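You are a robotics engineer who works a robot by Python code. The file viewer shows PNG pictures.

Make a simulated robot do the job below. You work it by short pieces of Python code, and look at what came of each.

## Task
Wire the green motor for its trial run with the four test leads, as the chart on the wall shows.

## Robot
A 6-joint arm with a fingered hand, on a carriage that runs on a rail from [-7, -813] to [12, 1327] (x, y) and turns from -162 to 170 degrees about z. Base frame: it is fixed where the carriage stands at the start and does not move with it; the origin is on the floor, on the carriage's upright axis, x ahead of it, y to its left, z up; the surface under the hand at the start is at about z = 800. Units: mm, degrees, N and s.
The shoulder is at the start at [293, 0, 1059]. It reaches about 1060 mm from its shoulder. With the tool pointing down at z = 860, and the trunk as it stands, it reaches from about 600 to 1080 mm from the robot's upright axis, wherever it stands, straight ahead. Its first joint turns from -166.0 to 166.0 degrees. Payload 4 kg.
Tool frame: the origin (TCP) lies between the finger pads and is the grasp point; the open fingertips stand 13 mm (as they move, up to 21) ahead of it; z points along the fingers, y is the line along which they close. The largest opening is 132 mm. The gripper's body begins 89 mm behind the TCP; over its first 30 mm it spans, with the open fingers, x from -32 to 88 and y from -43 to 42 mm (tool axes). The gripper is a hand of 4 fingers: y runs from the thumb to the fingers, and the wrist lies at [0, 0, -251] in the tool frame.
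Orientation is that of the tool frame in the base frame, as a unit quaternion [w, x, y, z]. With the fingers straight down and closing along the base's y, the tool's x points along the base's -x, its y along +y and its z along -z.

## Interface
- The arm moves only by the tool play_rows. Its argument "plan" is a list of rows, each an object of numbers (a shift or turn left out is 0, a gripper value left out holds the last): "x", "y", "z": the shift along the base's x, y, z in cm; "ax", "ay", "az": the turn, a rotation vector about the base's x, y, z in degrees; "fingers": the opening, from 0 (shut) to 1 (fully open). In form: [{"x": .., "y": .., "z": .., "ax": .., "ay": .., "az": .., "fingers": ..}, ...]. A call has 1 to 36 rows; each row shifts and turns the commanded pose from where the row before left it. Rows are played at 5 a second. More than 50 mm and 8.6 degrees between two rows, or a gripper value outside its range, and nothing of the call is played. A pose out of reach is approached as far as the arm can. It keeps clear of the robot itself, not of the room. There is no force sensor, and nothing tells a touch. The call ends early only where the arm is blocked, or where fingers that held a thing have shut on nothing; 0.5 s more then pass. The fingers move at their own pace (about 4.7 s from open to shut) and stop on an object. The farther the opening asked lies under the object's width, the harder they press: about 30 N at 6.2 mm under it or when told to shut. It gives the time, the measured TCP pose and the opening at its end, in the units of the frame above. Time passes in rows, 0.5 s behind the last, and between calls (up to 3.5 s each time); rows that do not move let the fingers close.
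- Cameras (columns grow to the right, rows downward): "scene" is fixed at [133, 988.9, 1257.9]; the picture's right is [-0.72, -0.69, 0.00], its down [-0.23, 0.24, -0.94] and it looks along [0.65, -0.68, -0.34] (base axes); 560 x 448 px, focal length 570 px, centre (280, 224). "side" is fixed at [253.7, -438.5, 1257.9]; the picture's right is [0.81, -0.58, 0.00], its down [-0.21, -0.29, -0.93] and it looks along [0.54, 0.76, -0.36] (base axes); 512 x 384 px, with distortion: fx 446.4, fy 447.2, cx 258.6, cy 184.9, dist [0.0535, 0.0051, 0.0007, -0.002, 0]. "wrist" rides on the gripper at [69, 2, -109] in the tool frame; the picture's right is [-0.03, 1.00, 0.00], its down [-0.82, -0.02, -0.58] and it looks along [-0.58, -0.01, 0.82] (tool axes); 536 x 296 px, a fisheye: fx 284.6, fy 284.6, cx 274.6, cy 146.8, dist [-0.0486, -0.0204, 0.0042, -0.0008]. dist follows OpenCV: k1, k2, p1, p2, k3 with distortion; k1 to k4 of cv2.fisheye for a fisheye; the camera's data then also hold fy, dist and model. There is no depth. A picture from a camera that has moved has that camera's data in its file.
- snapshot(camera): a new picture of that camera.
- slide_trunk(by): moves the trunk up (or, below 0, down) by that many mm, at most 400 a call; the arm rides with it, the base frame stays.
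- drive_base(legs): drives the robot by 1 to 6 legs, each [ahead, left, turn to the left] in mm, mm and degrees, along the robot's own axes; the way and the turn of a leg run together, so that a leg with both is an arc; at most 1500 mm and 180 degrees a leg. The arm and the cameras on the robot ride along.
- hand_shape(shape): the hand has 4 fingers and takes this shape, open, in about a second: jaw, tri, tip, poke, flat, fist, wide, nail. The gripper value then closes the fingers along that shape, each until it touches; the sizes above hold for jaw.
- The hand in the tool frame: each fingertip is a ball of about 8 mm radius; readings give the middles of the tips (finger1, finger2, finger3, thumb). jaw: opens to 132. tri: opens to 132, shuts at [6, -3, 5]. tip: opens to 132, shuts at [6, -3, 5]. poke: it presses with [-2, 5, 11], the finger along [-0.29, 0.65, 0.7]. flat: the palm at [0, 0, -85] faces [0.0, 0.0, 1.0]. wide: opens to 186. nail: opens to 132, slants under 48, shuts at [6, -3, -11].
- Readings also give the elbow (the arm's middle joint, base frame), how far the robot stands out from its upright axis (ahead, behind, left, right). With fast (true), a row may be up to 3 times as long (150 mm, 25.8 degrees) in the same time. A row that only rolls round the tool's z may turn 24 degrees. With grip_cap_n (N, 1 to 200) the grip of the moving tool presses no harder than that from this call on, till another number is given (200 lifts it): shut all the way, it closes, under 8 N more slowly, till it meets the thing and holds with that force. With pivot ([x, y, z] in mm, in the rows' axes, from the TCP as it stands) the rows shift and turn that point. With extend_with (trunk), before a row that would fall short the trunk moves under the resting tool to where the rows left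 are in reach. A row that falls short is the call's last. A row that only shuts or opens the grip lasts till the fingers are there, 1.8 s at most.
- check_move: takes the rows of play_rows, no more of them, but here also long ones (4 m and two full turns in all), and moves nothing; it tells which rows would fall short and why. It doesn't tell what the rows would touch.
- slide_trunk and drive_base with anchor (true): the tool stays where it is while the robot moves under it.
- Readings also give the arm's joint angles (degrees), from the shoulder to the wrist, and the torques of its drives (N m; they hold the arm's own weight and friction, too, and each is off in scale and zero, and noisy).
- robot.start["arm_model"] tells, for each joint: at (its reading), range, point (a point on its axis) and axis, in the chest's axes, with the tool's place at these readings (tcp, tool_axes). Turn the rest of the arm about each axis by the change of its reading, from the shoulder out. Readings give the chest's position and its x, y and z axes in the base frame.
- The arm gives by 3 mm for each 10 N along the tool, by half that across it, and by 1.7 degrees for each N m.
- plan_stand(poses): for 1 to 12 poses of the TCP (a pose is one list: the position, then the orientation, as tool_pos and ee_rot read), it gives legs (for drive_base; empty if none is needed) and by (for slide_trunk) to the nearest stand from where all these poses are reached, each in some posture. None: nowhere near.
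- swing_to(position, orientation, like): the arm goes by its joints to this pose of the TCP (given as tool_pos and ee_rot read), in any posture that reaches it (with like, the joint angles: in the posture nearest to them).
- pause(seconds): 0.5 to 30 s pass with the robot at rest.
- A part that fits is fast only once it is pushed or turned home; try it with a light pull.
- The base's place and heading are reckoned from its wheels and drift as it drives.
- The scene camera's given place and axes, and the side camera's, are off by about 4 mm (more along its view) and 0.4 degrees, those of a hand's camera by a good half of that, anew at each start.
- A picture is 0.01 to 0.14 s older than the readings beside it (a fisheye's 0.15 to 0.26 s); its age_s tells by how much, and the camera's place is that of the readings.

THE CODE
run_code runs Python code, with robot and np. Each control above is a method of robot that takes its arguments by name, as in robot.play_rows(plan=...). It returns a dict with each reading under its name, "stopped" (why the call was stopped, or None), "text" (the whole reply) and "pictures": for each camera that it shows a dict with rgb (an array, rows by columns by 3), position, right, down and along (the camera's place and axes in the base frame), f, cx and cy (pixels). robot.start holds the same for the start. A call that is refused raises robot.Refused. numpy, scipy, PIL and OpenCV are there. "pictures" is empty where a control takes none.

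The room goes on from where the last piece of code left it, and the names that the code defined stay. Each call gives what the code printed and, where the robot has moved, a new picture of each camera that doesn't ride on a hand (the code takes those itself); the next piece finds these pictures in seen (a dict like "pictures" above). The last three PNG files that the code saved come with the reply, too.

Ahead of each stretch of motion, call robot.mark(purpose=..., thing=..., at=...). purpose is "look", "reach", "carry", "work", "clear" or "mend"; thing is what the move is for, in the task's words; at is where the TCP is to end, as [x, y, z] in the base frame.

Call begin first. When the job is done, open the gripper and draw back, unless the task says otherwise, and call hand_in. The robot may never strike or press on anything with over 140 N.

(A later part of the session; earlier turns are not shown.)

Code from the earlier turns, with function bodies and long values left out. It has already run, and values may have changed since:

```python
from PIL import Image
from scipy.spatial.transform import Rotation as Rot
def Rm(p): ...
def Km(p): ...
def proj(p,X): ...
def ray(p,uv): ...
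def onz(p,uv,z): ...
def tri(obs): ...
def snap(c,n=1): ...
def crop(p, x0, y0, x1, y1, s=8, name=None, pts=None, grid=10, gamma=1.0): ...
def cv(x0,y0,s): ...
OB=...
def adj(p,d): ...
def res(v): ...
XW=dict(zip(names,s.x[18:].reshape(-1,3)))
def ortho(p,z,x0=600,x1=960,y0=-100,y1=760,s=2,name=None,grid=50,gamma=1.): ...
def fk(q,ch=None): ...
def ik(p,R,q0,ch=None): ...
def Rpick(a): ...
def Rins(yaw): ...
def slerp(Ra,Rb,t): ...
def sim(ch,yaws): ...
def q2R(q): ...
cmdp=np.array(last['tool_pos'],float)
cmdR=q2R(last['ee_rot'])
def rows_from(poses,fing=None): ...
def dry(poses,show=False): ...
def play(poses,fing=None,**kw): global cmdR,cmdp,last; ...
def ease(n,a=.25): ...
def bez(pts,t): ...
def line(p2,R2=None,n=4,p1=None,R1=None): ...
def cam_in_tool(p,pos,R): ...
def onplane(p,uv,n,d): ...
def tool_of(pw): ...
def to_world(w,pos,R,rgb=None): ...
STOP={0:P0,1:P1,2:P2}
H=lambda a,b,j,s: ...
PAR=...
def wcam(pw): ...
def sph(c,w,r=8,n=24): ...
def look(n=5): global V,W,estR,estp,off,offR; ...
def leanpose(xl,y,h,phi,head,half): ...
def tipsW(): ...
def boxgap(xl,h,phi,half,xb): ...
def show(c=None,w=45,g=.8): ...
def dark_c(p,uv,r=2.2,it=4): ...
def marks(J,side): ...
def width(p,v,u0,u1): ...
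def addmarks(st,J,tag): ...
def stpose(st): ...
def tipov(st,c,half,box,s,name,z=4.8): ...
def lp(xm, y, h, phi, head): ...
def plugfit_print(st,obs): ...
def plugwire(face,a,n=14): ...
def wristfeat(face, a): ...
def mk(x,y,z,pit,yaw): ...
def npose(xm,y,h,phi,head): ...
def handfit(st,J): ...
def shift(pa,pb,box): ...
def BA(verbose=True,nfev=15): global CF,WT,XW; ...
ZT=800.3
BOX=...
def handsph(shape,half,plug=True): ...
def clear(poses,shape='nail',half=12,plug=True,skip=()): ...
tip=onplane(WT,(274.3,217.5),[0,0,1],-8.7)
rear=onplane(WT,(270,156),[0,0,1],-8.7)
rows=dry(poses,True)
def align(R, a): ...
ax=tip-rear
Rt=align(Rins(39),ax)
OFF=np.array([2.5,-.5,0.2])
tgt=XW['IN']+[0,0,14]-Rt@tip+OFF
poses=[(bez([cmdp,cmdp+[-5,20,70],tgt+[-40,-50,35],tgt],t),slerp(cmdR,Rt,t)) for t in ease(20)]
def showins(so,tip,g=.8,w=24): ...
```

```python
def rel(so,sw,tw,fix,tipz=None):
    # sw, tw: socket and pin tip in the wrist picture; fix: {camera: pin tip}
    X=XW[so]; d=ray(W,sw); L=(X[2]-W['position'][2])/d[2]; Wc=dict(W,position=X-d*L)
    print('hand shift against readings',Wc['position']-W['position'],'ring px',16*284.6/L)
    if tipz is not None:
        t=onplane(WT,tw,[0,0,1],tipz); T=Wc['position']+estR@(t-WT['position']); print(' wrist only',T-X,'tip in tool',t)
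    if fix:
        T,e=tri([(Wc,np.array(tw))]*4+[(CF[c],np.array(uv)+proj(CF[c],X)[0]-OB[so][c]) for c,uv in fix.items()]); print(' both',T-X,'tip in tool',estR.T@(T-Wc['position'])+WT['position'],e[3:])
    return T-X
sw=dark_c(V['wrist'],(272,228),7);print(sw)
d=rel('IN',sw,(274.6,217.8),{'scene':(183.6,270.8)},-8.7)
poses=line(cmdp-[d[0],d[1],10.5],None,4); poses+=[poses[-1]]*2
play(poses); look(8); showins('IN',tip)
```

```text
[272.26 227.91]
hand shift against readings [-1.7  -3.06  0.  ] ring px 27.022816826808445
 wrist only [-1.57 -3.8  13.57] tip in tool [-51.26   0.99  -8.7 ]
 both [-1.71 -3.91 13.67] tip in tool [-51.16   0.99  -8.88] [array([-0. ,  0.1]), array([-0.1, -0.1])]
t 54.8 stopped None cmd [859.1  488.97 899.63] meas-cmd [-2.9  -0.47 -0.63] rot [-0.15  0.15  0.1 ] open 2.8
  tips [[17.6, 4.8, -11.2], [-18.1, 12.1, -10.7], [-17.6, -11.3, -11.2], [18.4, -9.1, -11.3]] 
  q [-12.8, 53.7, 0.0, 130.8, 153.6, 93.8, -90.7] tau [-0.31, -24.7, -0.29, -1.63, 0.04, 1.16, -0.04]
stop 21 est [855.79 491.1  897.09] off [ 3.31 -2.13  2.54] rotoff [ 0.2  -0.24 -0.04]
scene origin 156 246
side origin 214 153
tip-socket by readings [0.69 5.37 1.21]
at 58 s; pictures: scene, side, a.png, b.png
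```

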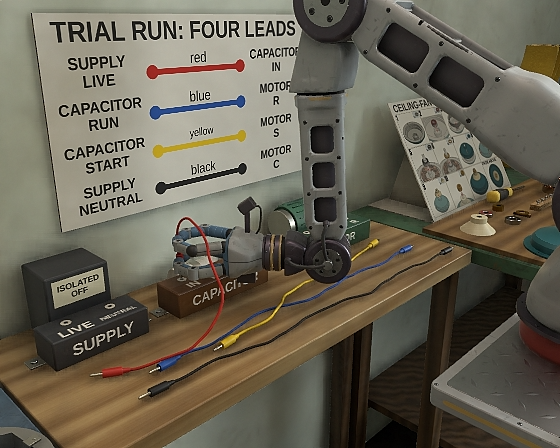

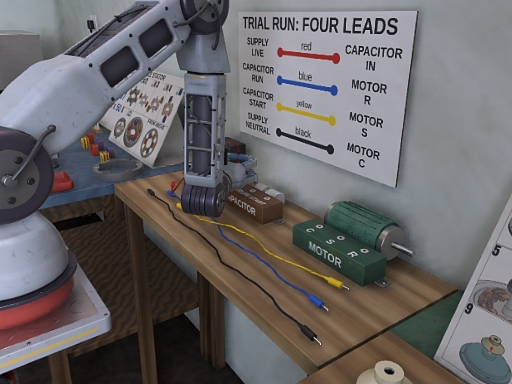

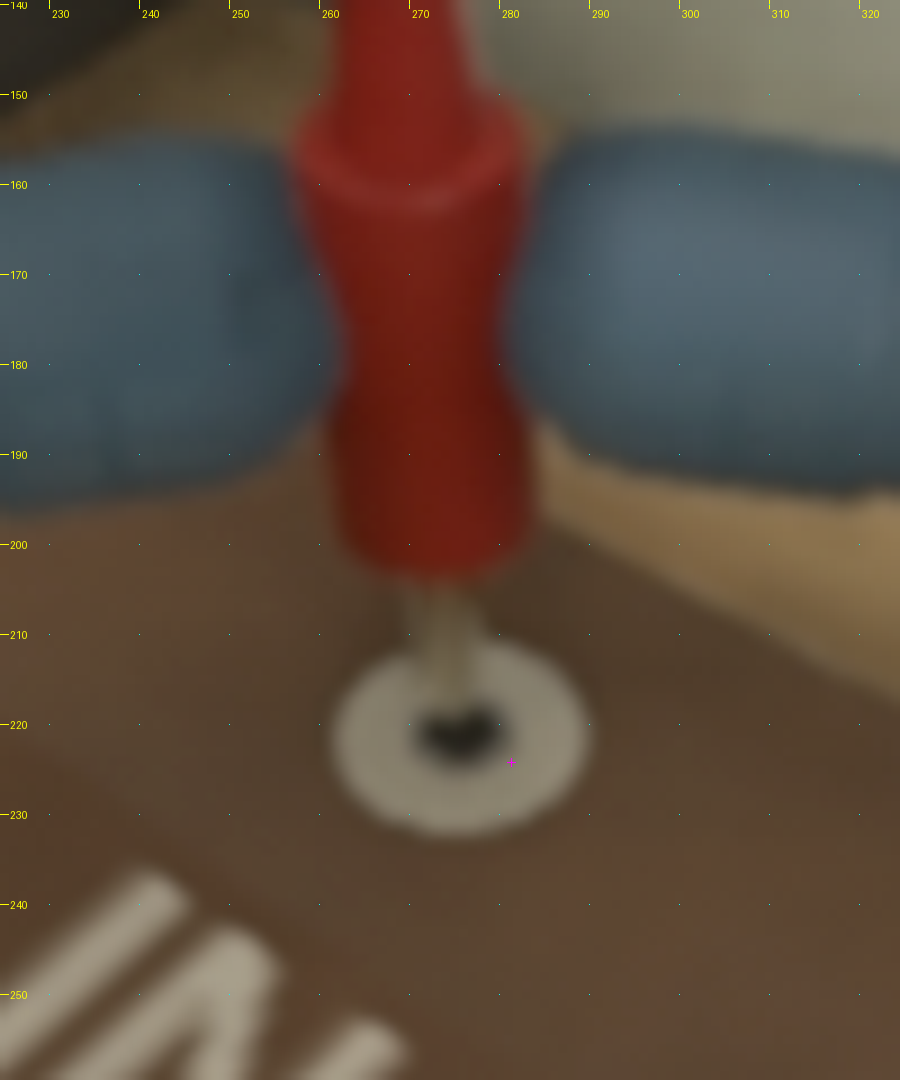

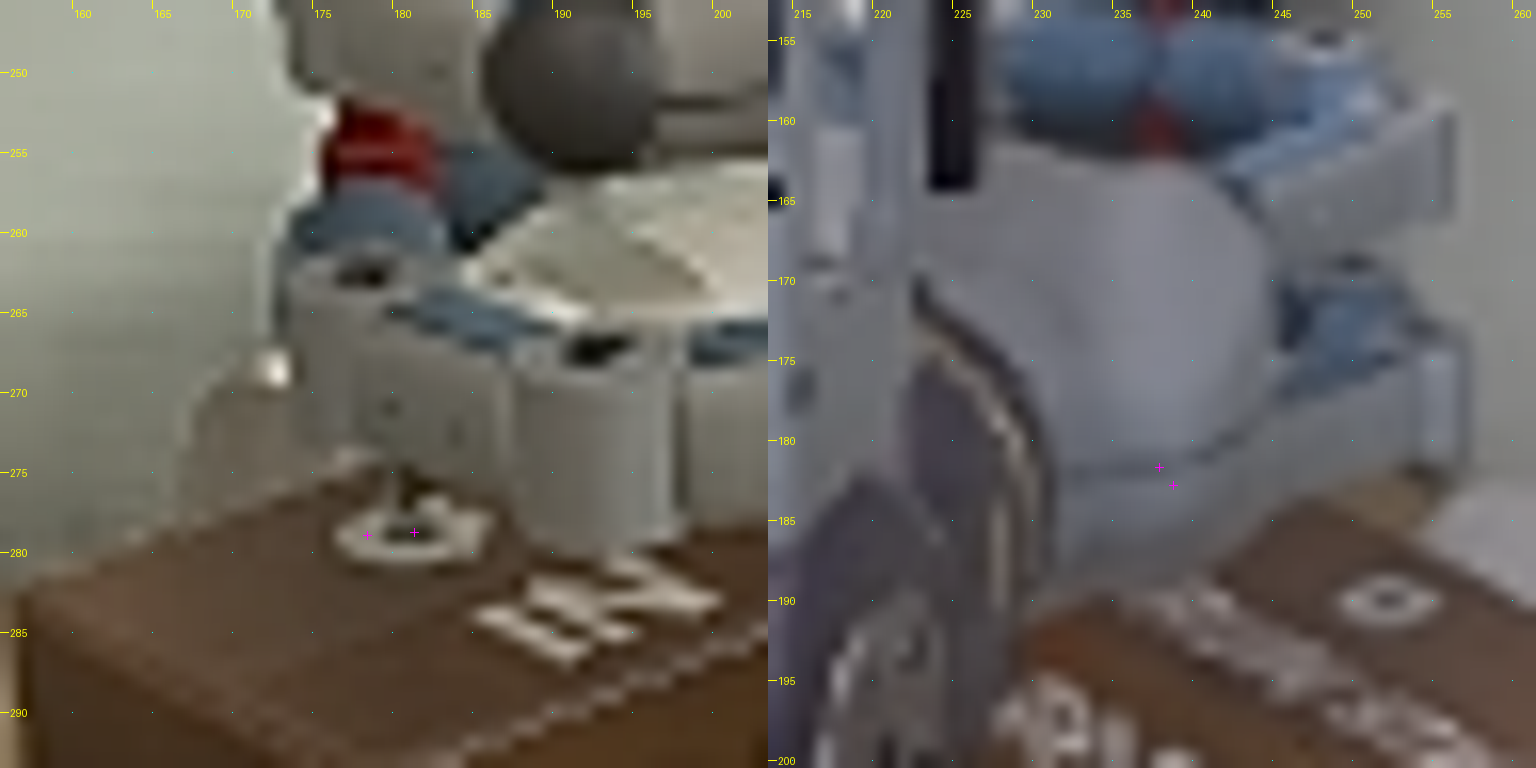

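```python
robot.mark(purpose='work',thing='red test lead into CAPACITOR IN',at=(cmdp-[0,0,20]).round().tolist())
b=cmdp+.45*cmdR[:,1]; b[2]=cmdp[2]
poses=[(b-[0,0,z],cmdR) for z in (1.5,4,7,10,10,10)]
play(poses); look(8); showins('IN',tip)
```

```text
t 59.3 stopped None cmd [859.39 488.62 889.63] meas-cmd [-2.79 -0.42 -0.53] rot [-0.2   0.04 -0.  ] open 2.8
  tips [[16.8, 5.6, -11.0], [-18.1, 12.1, -10.7], [-17.6, -11.3, -11.2], [18.4, -9.1, -11.3]] 
  q [-12.8, 55.2, 0.0, 130.0, 153.5, 94.5, -91.0] tau [0.09, -23.66, -0.43, -1.39, 0.06, 0.48, 0.06]
stop 22 est [857.4  489.65 887.84] off [ 1.99 -1.03  1.78] rotoff [ 0.15 -0.17 -0.1 ]
scene origin 156 246
side origin 214 153
tip-socket by readings [ 2.36  3.95 -8.05]
at 59 s; pictures: scene, side, a.png, b.png
```

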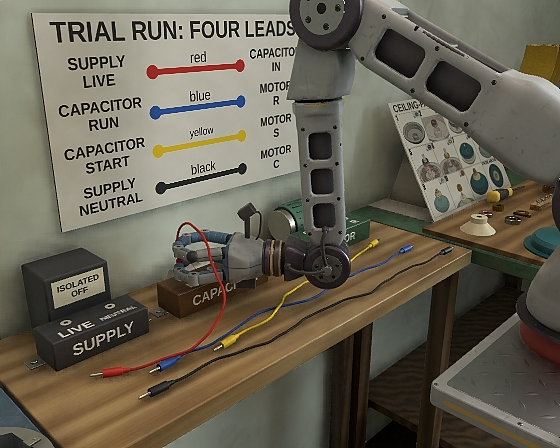

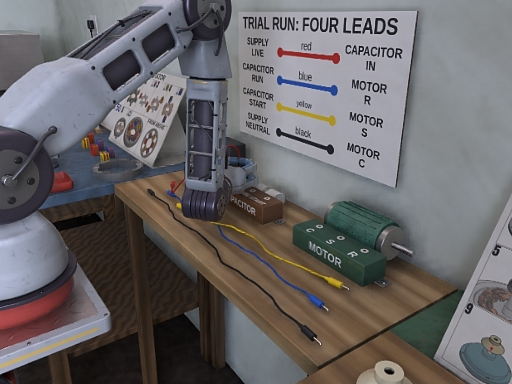

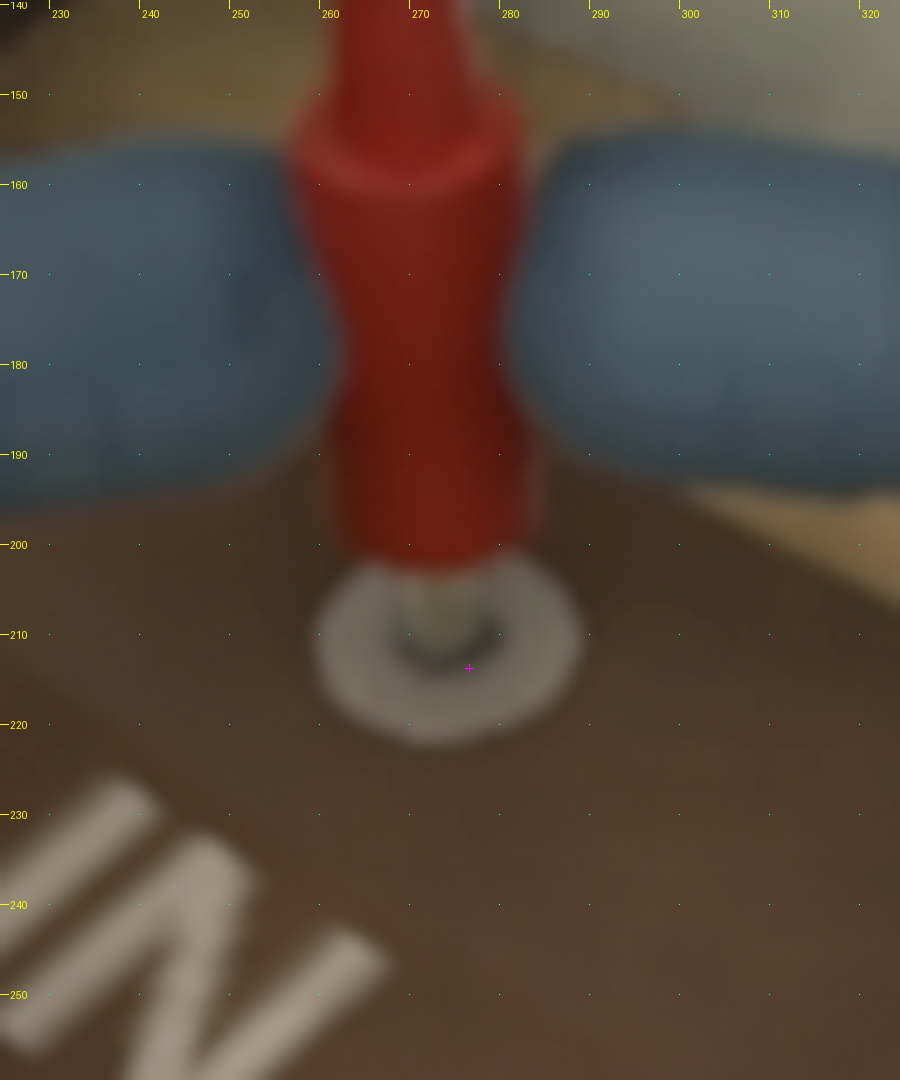

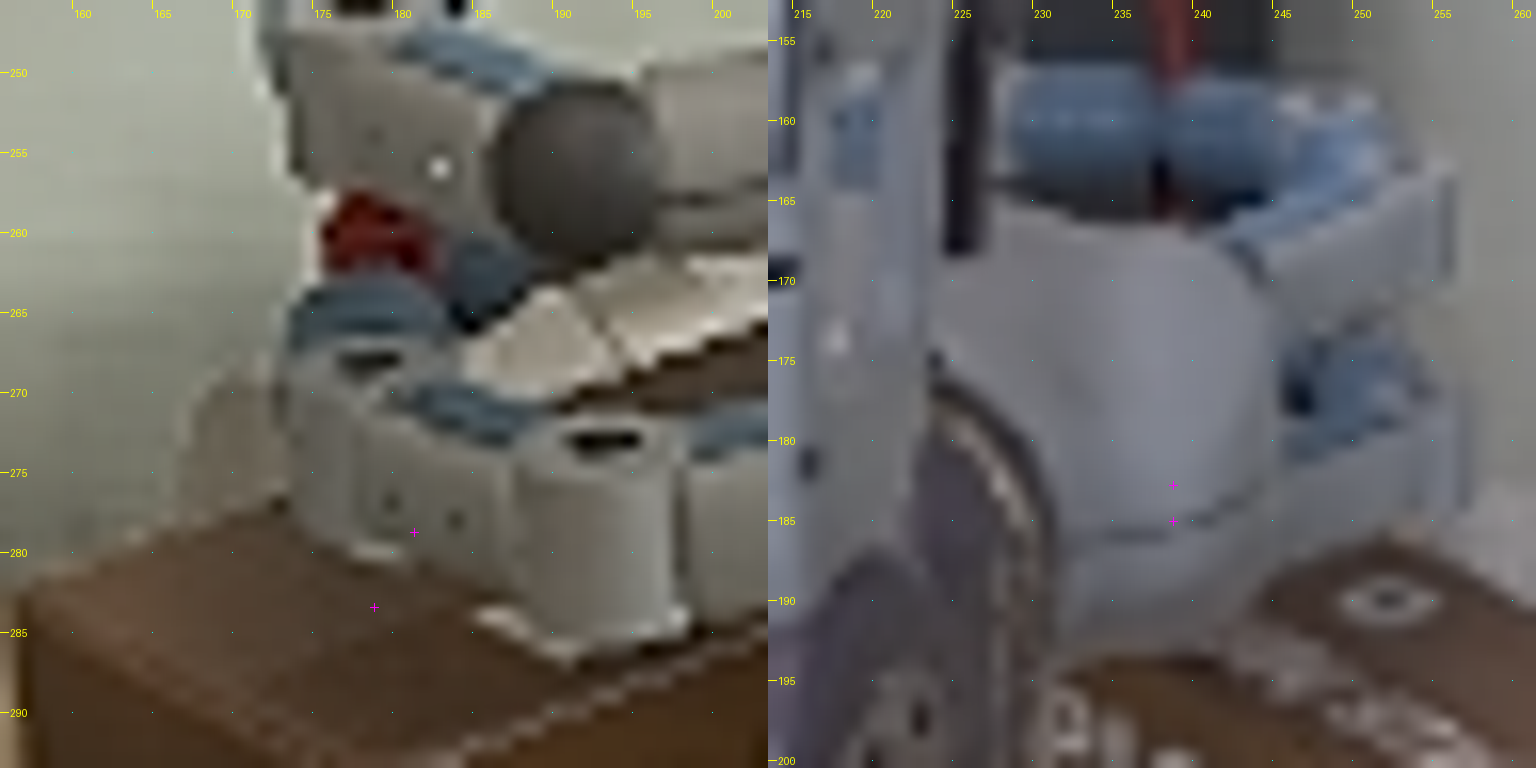

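```python
b=cmdp.copy()
poses=[(b-[0,0,z],cmdR) for z in (0,0,2,4.5,7,7,7)]
play(poses,0.0,grip_cap_n=25); look(8); showins('IN',tip)
```

```text
t 60.8 stopped None cmd [859.39 488.62 882.63] meas-cmd [-1.69 -0.02  1.07] rot [-0.15  0.15  0.1 ] open 1.5
  tips [[17.8, 5.8, -11.3], [-18.7, 9.4, -11.1], [-17.7, -9.7, -12.4], [18.3, -8.2, -11.0]] 
  q [-12.8, 56.0, 0.0, 129.6, 153.5, 94.8, -91.2] tau [-0.14, -20.74, -0.62, 0.65, 0.13, -0.58, -0.01]
stop 23 est [858.01 491.12 883.35] off [ 1.37 -2.51 -0.72] rotoff [ 0.22 -0.17 -0.01]
scene origin 156 246
side origin 214 153
tip-socket by readings [  2.97   5.37 -12.53]
at 61 s; pictures: scene, side, a.png, b.png
```

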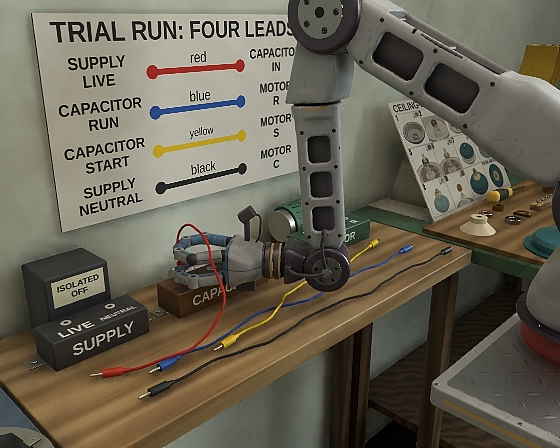

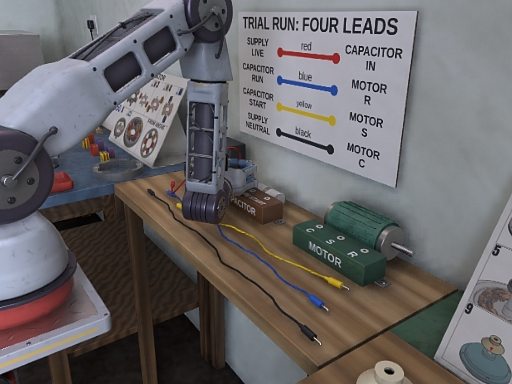

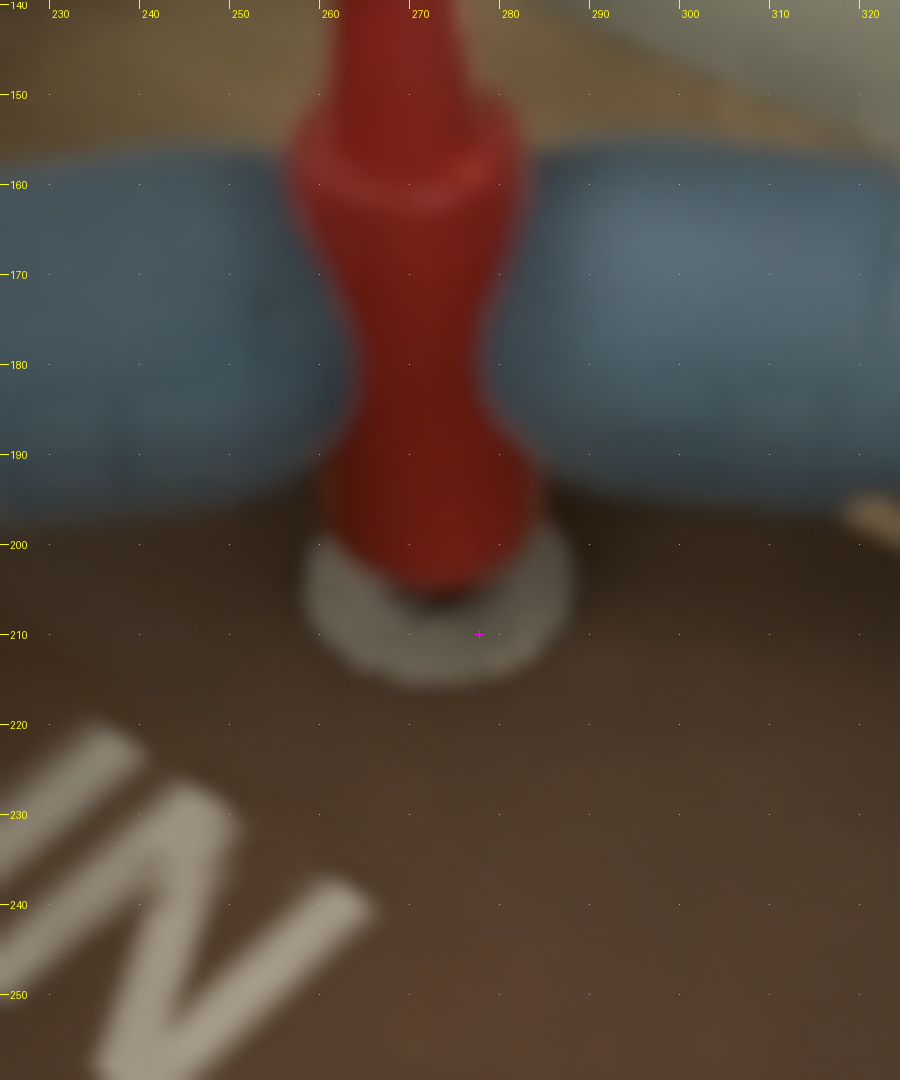

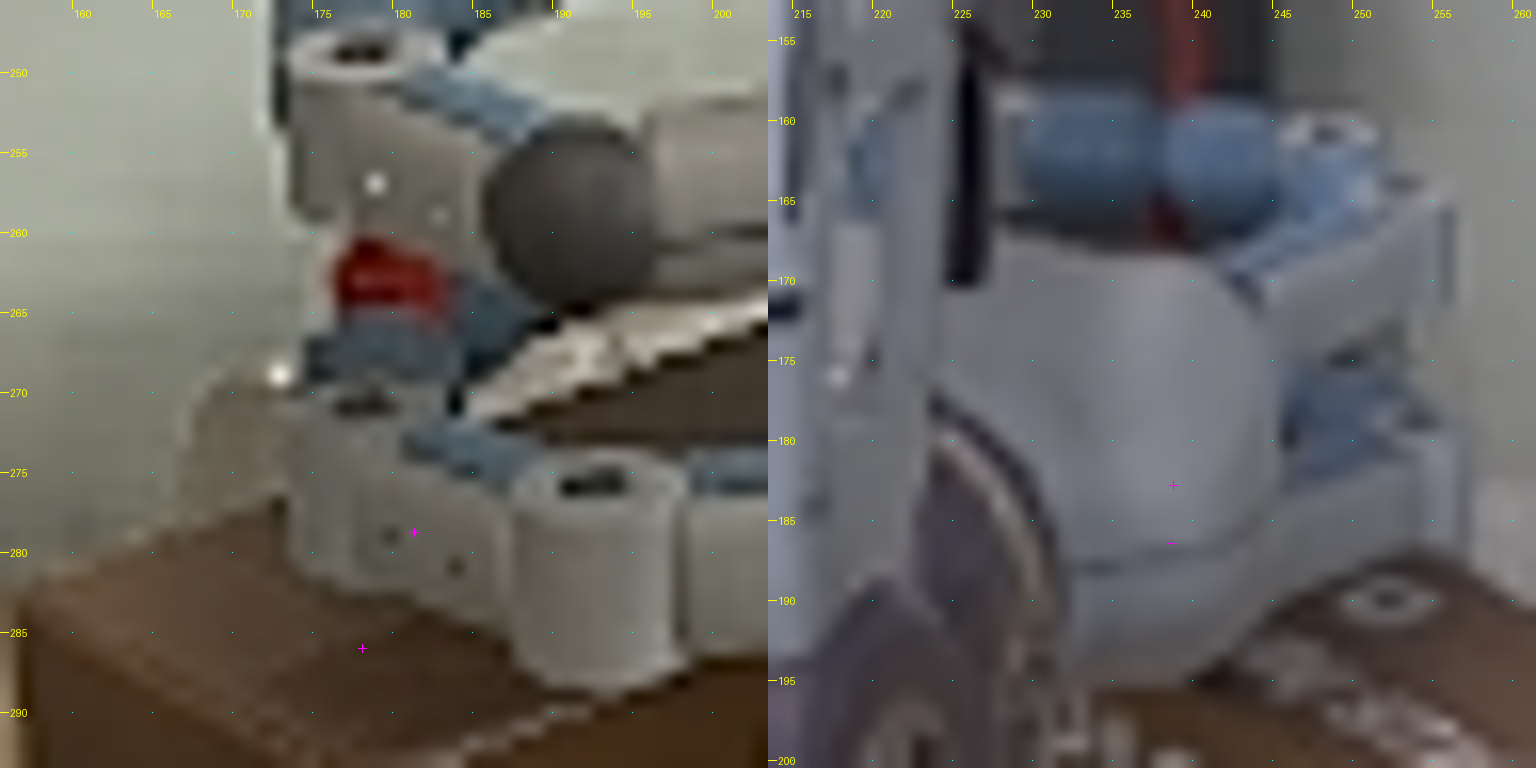

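```python
b=cmdp.copy()
poses=[(b-[0,0,z],cmdR) for z in (2.5,5,7,7,7)]
play(poses); look(8); showins('IN',tip,g=.6)
```

```text
t 61.9 stopped None cmd [859.39 488.62 875.63] meas-cmd [-1.39 -0.52  2.17] rot [-0.12  0.07  0.07] open 1.5
  tips [[17.8, 5.8, -11.3], [-18.7, 9.4, -11.1], [-17.7, -9.7, -12.4], [18.3, -8.2, -11.0]] 
  q [-12.8, 56.9, 0.0, 129.2, 153.4, 95.3, -91.4] tau [-0.15, -18.14, -0.3, 1.11, 0.19, -1.72, -0.09]
stop 24 est [857.61 490.19 876.4 ] off [ 1.78 -1.58 -0.77] rotoff [ 0.12 -0.23 -0.04]
scene origin 156 246
side origin 214 153
tip-socket by readings [  2.51   4.53 -19.49]
at 62 s; pictures: scene, side, a.png, b.png
```

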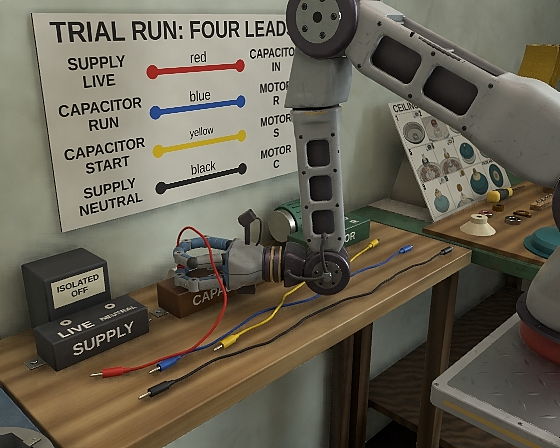

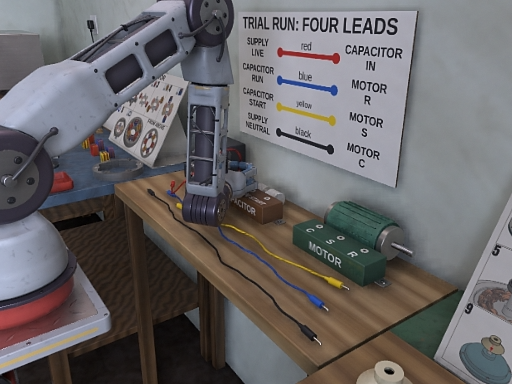

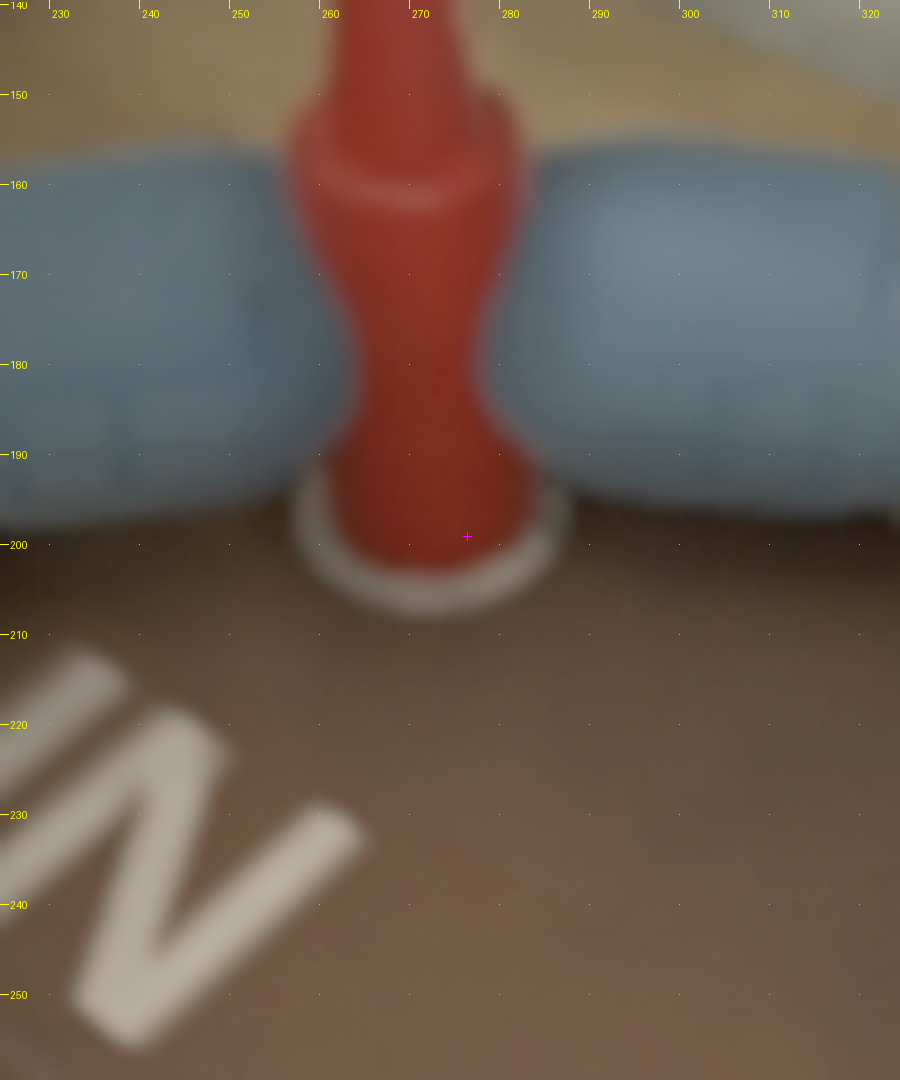

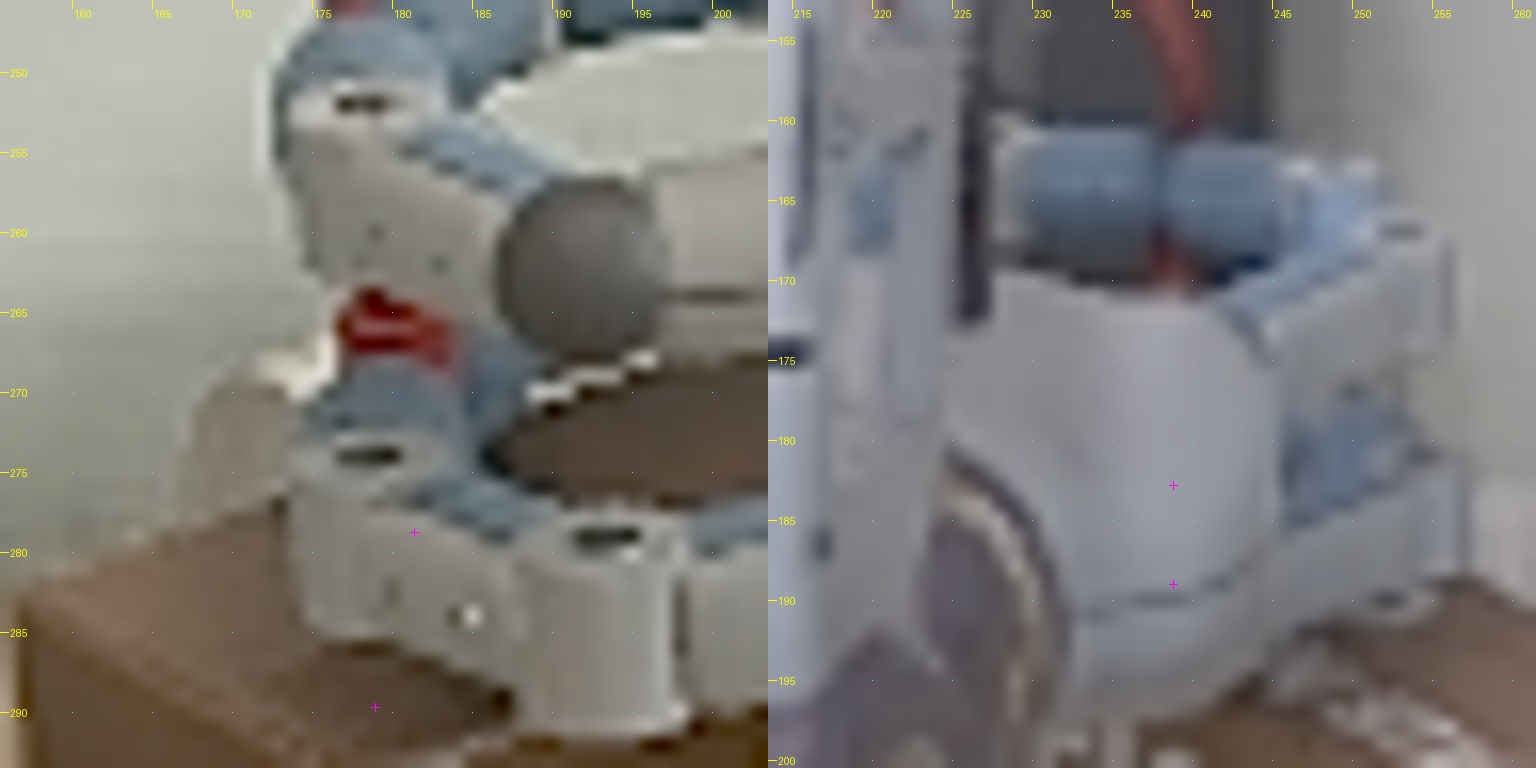

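```python
b=cmdp.copy(); s0_=len(STOP)-1
play([(b-[0,0,1.5],cmdR)]*3); look(8)
play([(b+[0,0,z],cmdR) for z in (1,3.0,3.0,3.0)]); look(8)
def strip(sts,name='a.png',box=(245,145,300,230),s=9,g=.6): Image.fromarray(np.hstack([np.array(crop(STOP[s_]['wrist'],*box,s,None,gamma=g)) for s_ in sts])).save(name)
strip([s0_,s0_+1,s0_+2])
for k in (1,2): print('box',shift(STOP[s0_]['wrist'],STOP[s0_+k]['wrist'],(226,212,270,258)),'plug',shift(STOP[s0_]['wrist'],STOP[s0_+k]['wrist'],(259,150,281,170)))
```

```text
t 62.6 stopped None cmd [859.39 488.62 874.13] meas-cmd [-1.39 -0.62  3.47] rot [-0.12  0.07  0.07] open 1.5
  tips [[17.8, 5.8, -11.3], [-18.7, 9.4, -11.1], [-17.7, -9.7, -12.4], [18.3, -8.2, -11.0]] 
  q [-12.8, 57.0, 0.0, 129.1, 153.4, 95.3, -91.4] tau [-0.3, -16.31, -0.68, 2.17, 0.32, -2.48, -0.03]
stop 25 est [857.53 490.01 876.15] off [ 1.85 -1.39 -2.02] rotoff [ 0.11 -0.2  -0.04]
t 63.5 stopped None cmd [859.39 488.62 878.63] meas-cmd [-1.69 -0.62 -0.43] rot [-0.17  0.22  0.08] open 1.5
  tips [[17.8, 5.8, -11.3], [-18.7, 9.4, -11.1], [-17.7, -9.7, -12.4], [18.3, -8.2, -11.0]] 
  q [-12.8, 56.8, 0.0, 129.3, 153.4, 95.2, -91.4] tau [-0.5, -20.88, -0.76, -0.79, -0.09, 0.08, -0.09]
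stop 26 est [857.25 490.11 876.76] off [ 2.13 -1.49  1.87] rotoff [ 0.17 -0.28 -0.02]
box (array([-0.2 , -0.46]), 0.999) plug (array([-0.37, -0.02]), 0.928)
box (array([ 0.39, -0.05]), 0.999) plug (array([-0.36,  0.82]), 0.931)
at 64 s; pictures: scene, side, a.png
```

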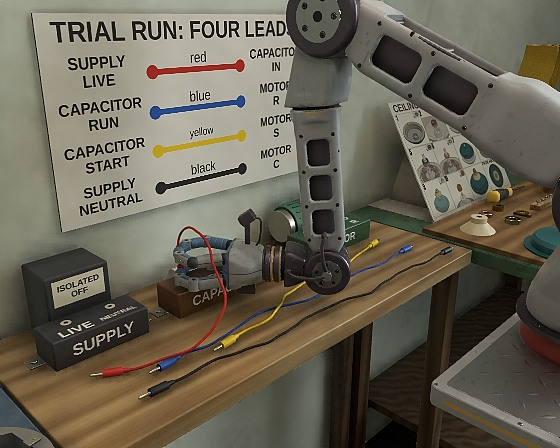

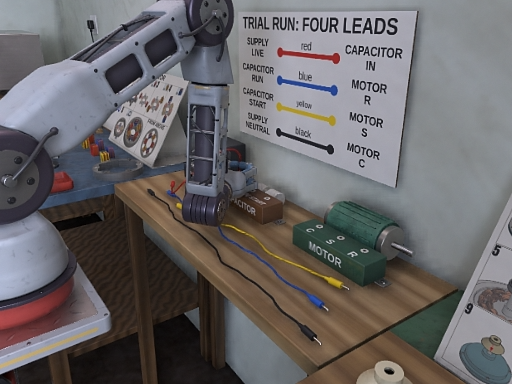

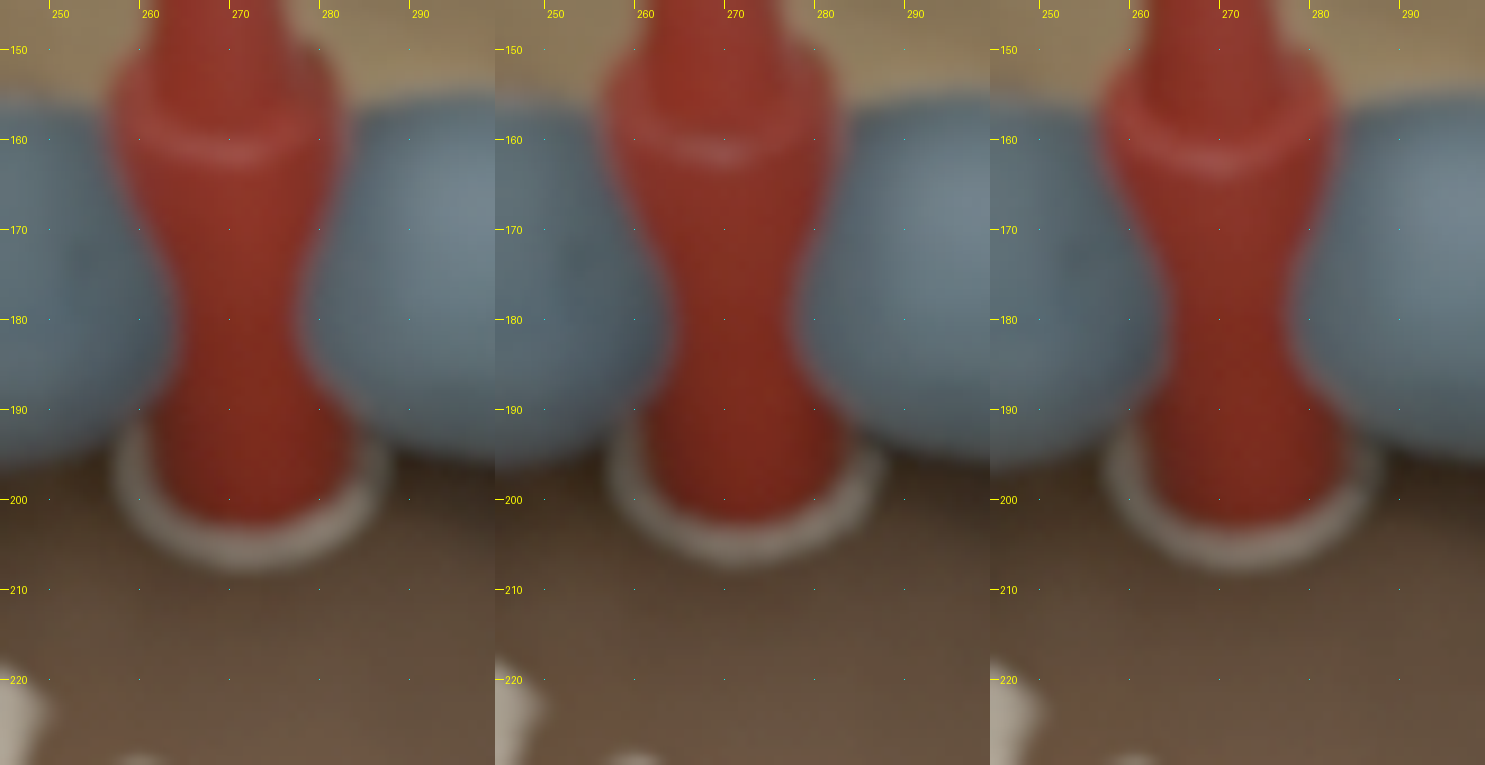

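```python
play([(b+[0,0,z],cmdR) for z in (5,6.1,6.1,6.1)]); look(8)
strip([s0_+1,s0_+2,s0_+3])
print('box',shift(STOP[s0_]['wrist'],V['wrist'],(226,212,270,258)),'plug',shift(STOP[s0_]['wrist'],V['wrist'],(259,150,281,170)))
ortho(CF['scene'],805,640,860,520,760,5,'b.png',20); crop(V['wrist'],0,0,536,296,2,'c.png',grid=0)
```

```text
t 64.4 stopped None cmd [859.39 488.62 881.73] meas-cmd [-3.19  0.18 -2.33] rot [-0.2   0.04 -0.  ] open 1.5
  tips [[17.8, 5.8, -11.3], [-18.7, 9.4, -11.1], [-17.7, -9.7, -12.4], [18.3, -8.2, -11.0]] 
  q [-12.8, 56.7, 0.0, 129.4, 153.4, 95.3, -91.4] tau [-0.87, -27.4, 0.09, -2.47, -0.42, 2.59, -0.07]
stop 27 est [857.37 488.98 878.47] off [ 2.01 -0.36  3.26] rotoff [ 0.1  -0.2  -0.02]
box (array([1.02, 0.55]), 0.998) plug (array([0.09, 1.78]), 0.864)
at 64 s; pictures: scene, side, a.png, b.png, c.png
```

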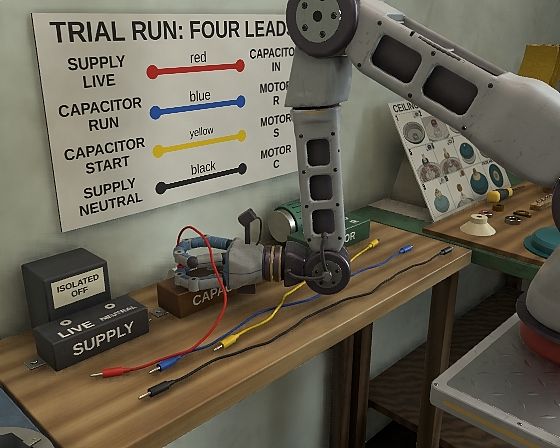

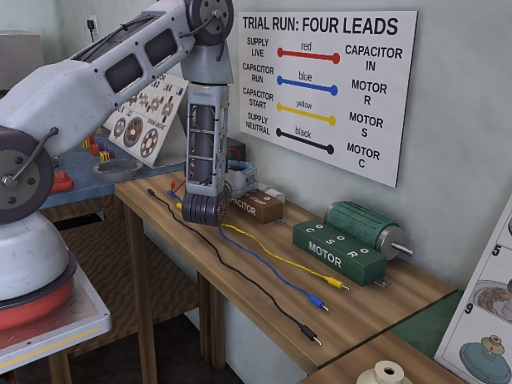

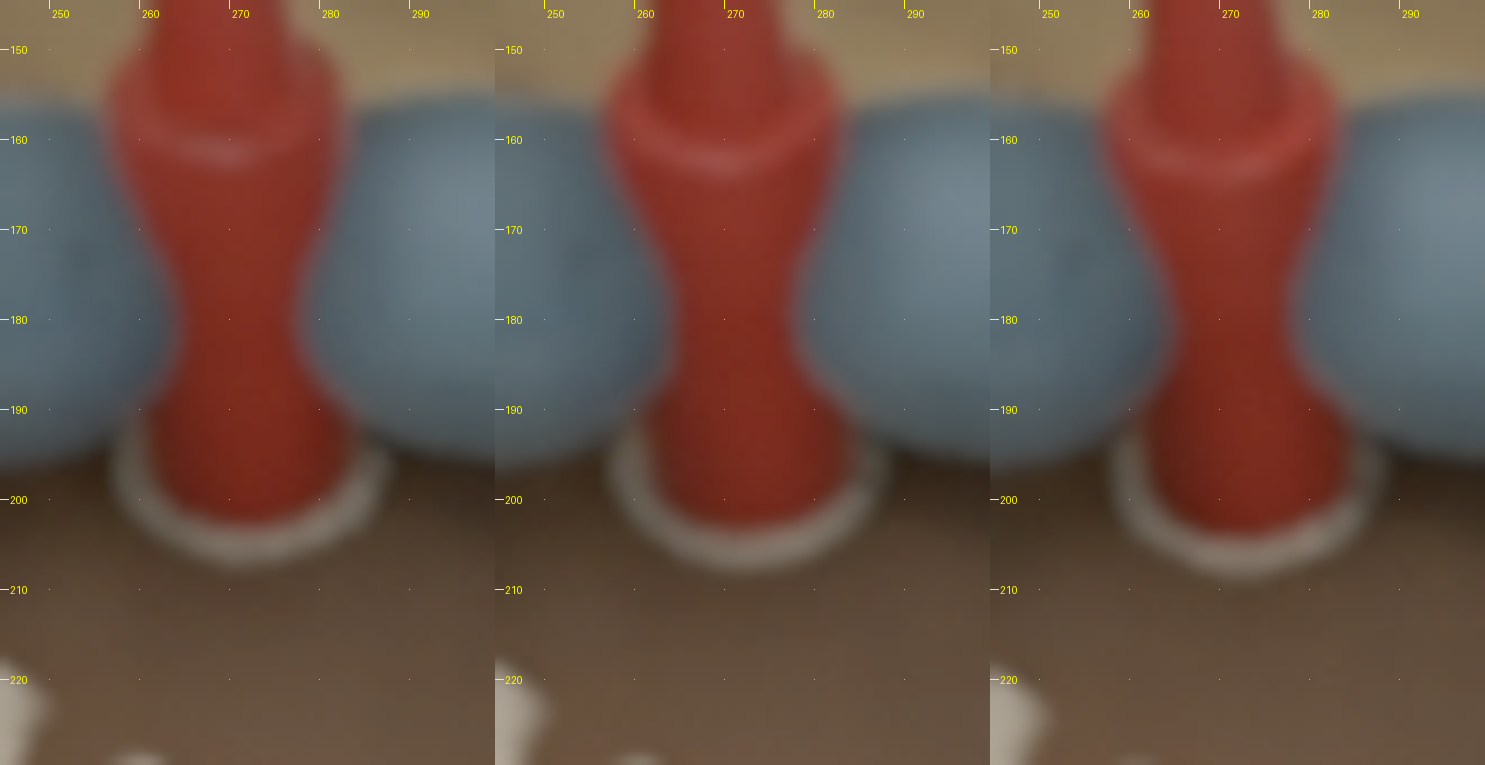

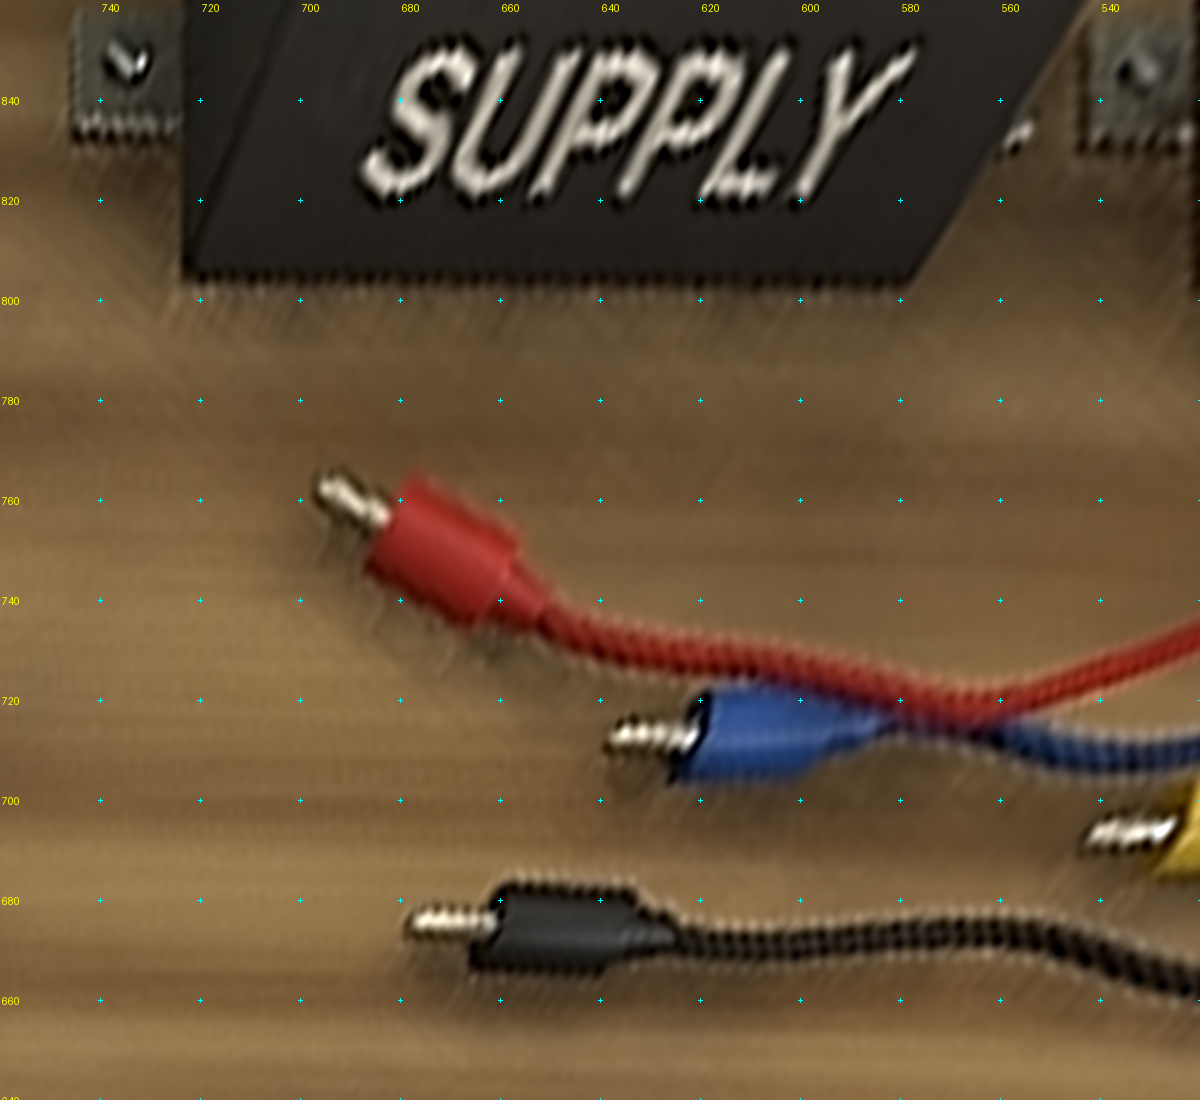

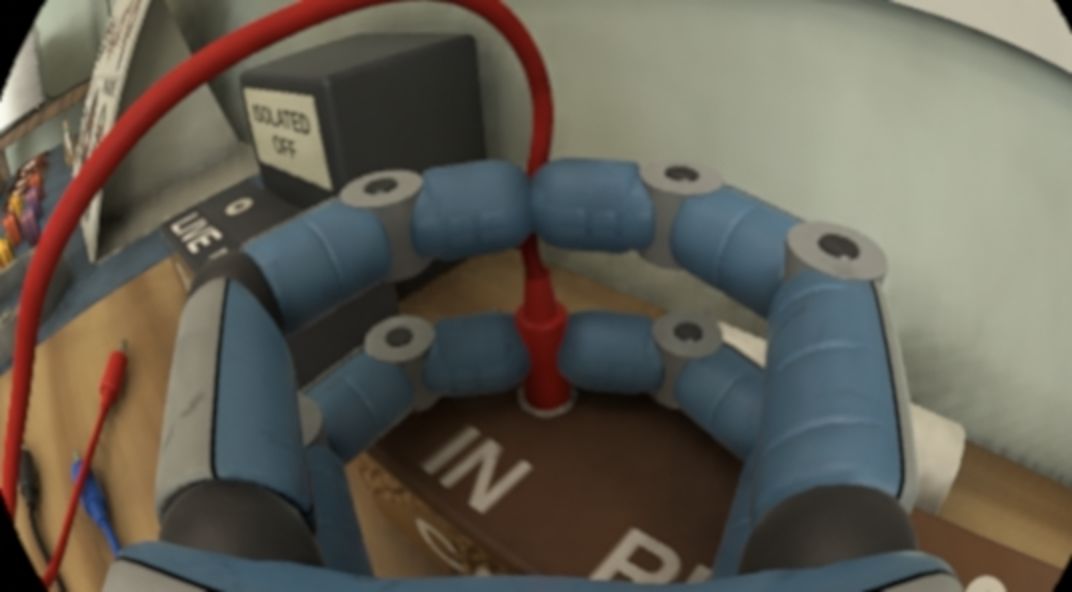

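```python
def release(dist=55,up=25,opn=26,dz=-1.5,side=0):
    b=cmdp+[0,0,dz]; zz=cmdR[:,2].copy(); zz[2]=0
    e=b-zz*dist+[0,0,up]+side*cmdR[:,1]
    return [(b,cmdR)]*4+[(bez([b,b-zz*dist*.6+[0,0,up*.15],e],t),cmdR) for t in ease(6)]
poses=release(); dry(poses); clear(poses,plug=False,half=21)
robot.mark(purpose='clear',thing='red test lead in CAPACITOR IN',at=poses[-1][0].round().tolist())
play(poses,26/132); look(5)
crop(V['wrist'],0,0,536,296,2,'c.png',grid=0); crop(V['scene'],70,200,290,410,5,'a.png',gamma=.8,grid=20)
```

```text
rows 10 maxstep mm 12.7 deg 0.0 jstep [1. 1. 2. 1. 1. 1.] margin [151.  61.   9.  10.  16.  78.] end [ -8.  53. 138. 149.  99. -94.]
clear 4.5cap49 4.5cap49 4.5cap49 4.5cap49 7.2cap49 12.1cap44 16.4cap44 22.1cap44 29.2cap44 33.3cap44
t 66.9 stopped None cmd [816.64 454.01 905.23] meas-cmd [-1.94  0.09 -1.93] rot [-0.17  0.22 -0.08] open 27.1
  tips [[18.1, 21.2, -11.1], [-18.1, 21.3, -11.4], [-17.9, -21.1, -10.8], [18.2, -21.1, -11.1]] 
  q [-8.6, 53.4, 0.0, 138.3, 148.9, 99.8, -94.6] tau [-0.14, -22.43, -0.35, -0.53, -0.09, 1.29, -0.03]
stop 28 est [814.35 455.05 902.6 ] off [ 2.29 -1.04  2.63] rotoff [ 0.11 -0.23 -0.  ]
at 67 s; pictures: scene, side, c.png, a.png
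```

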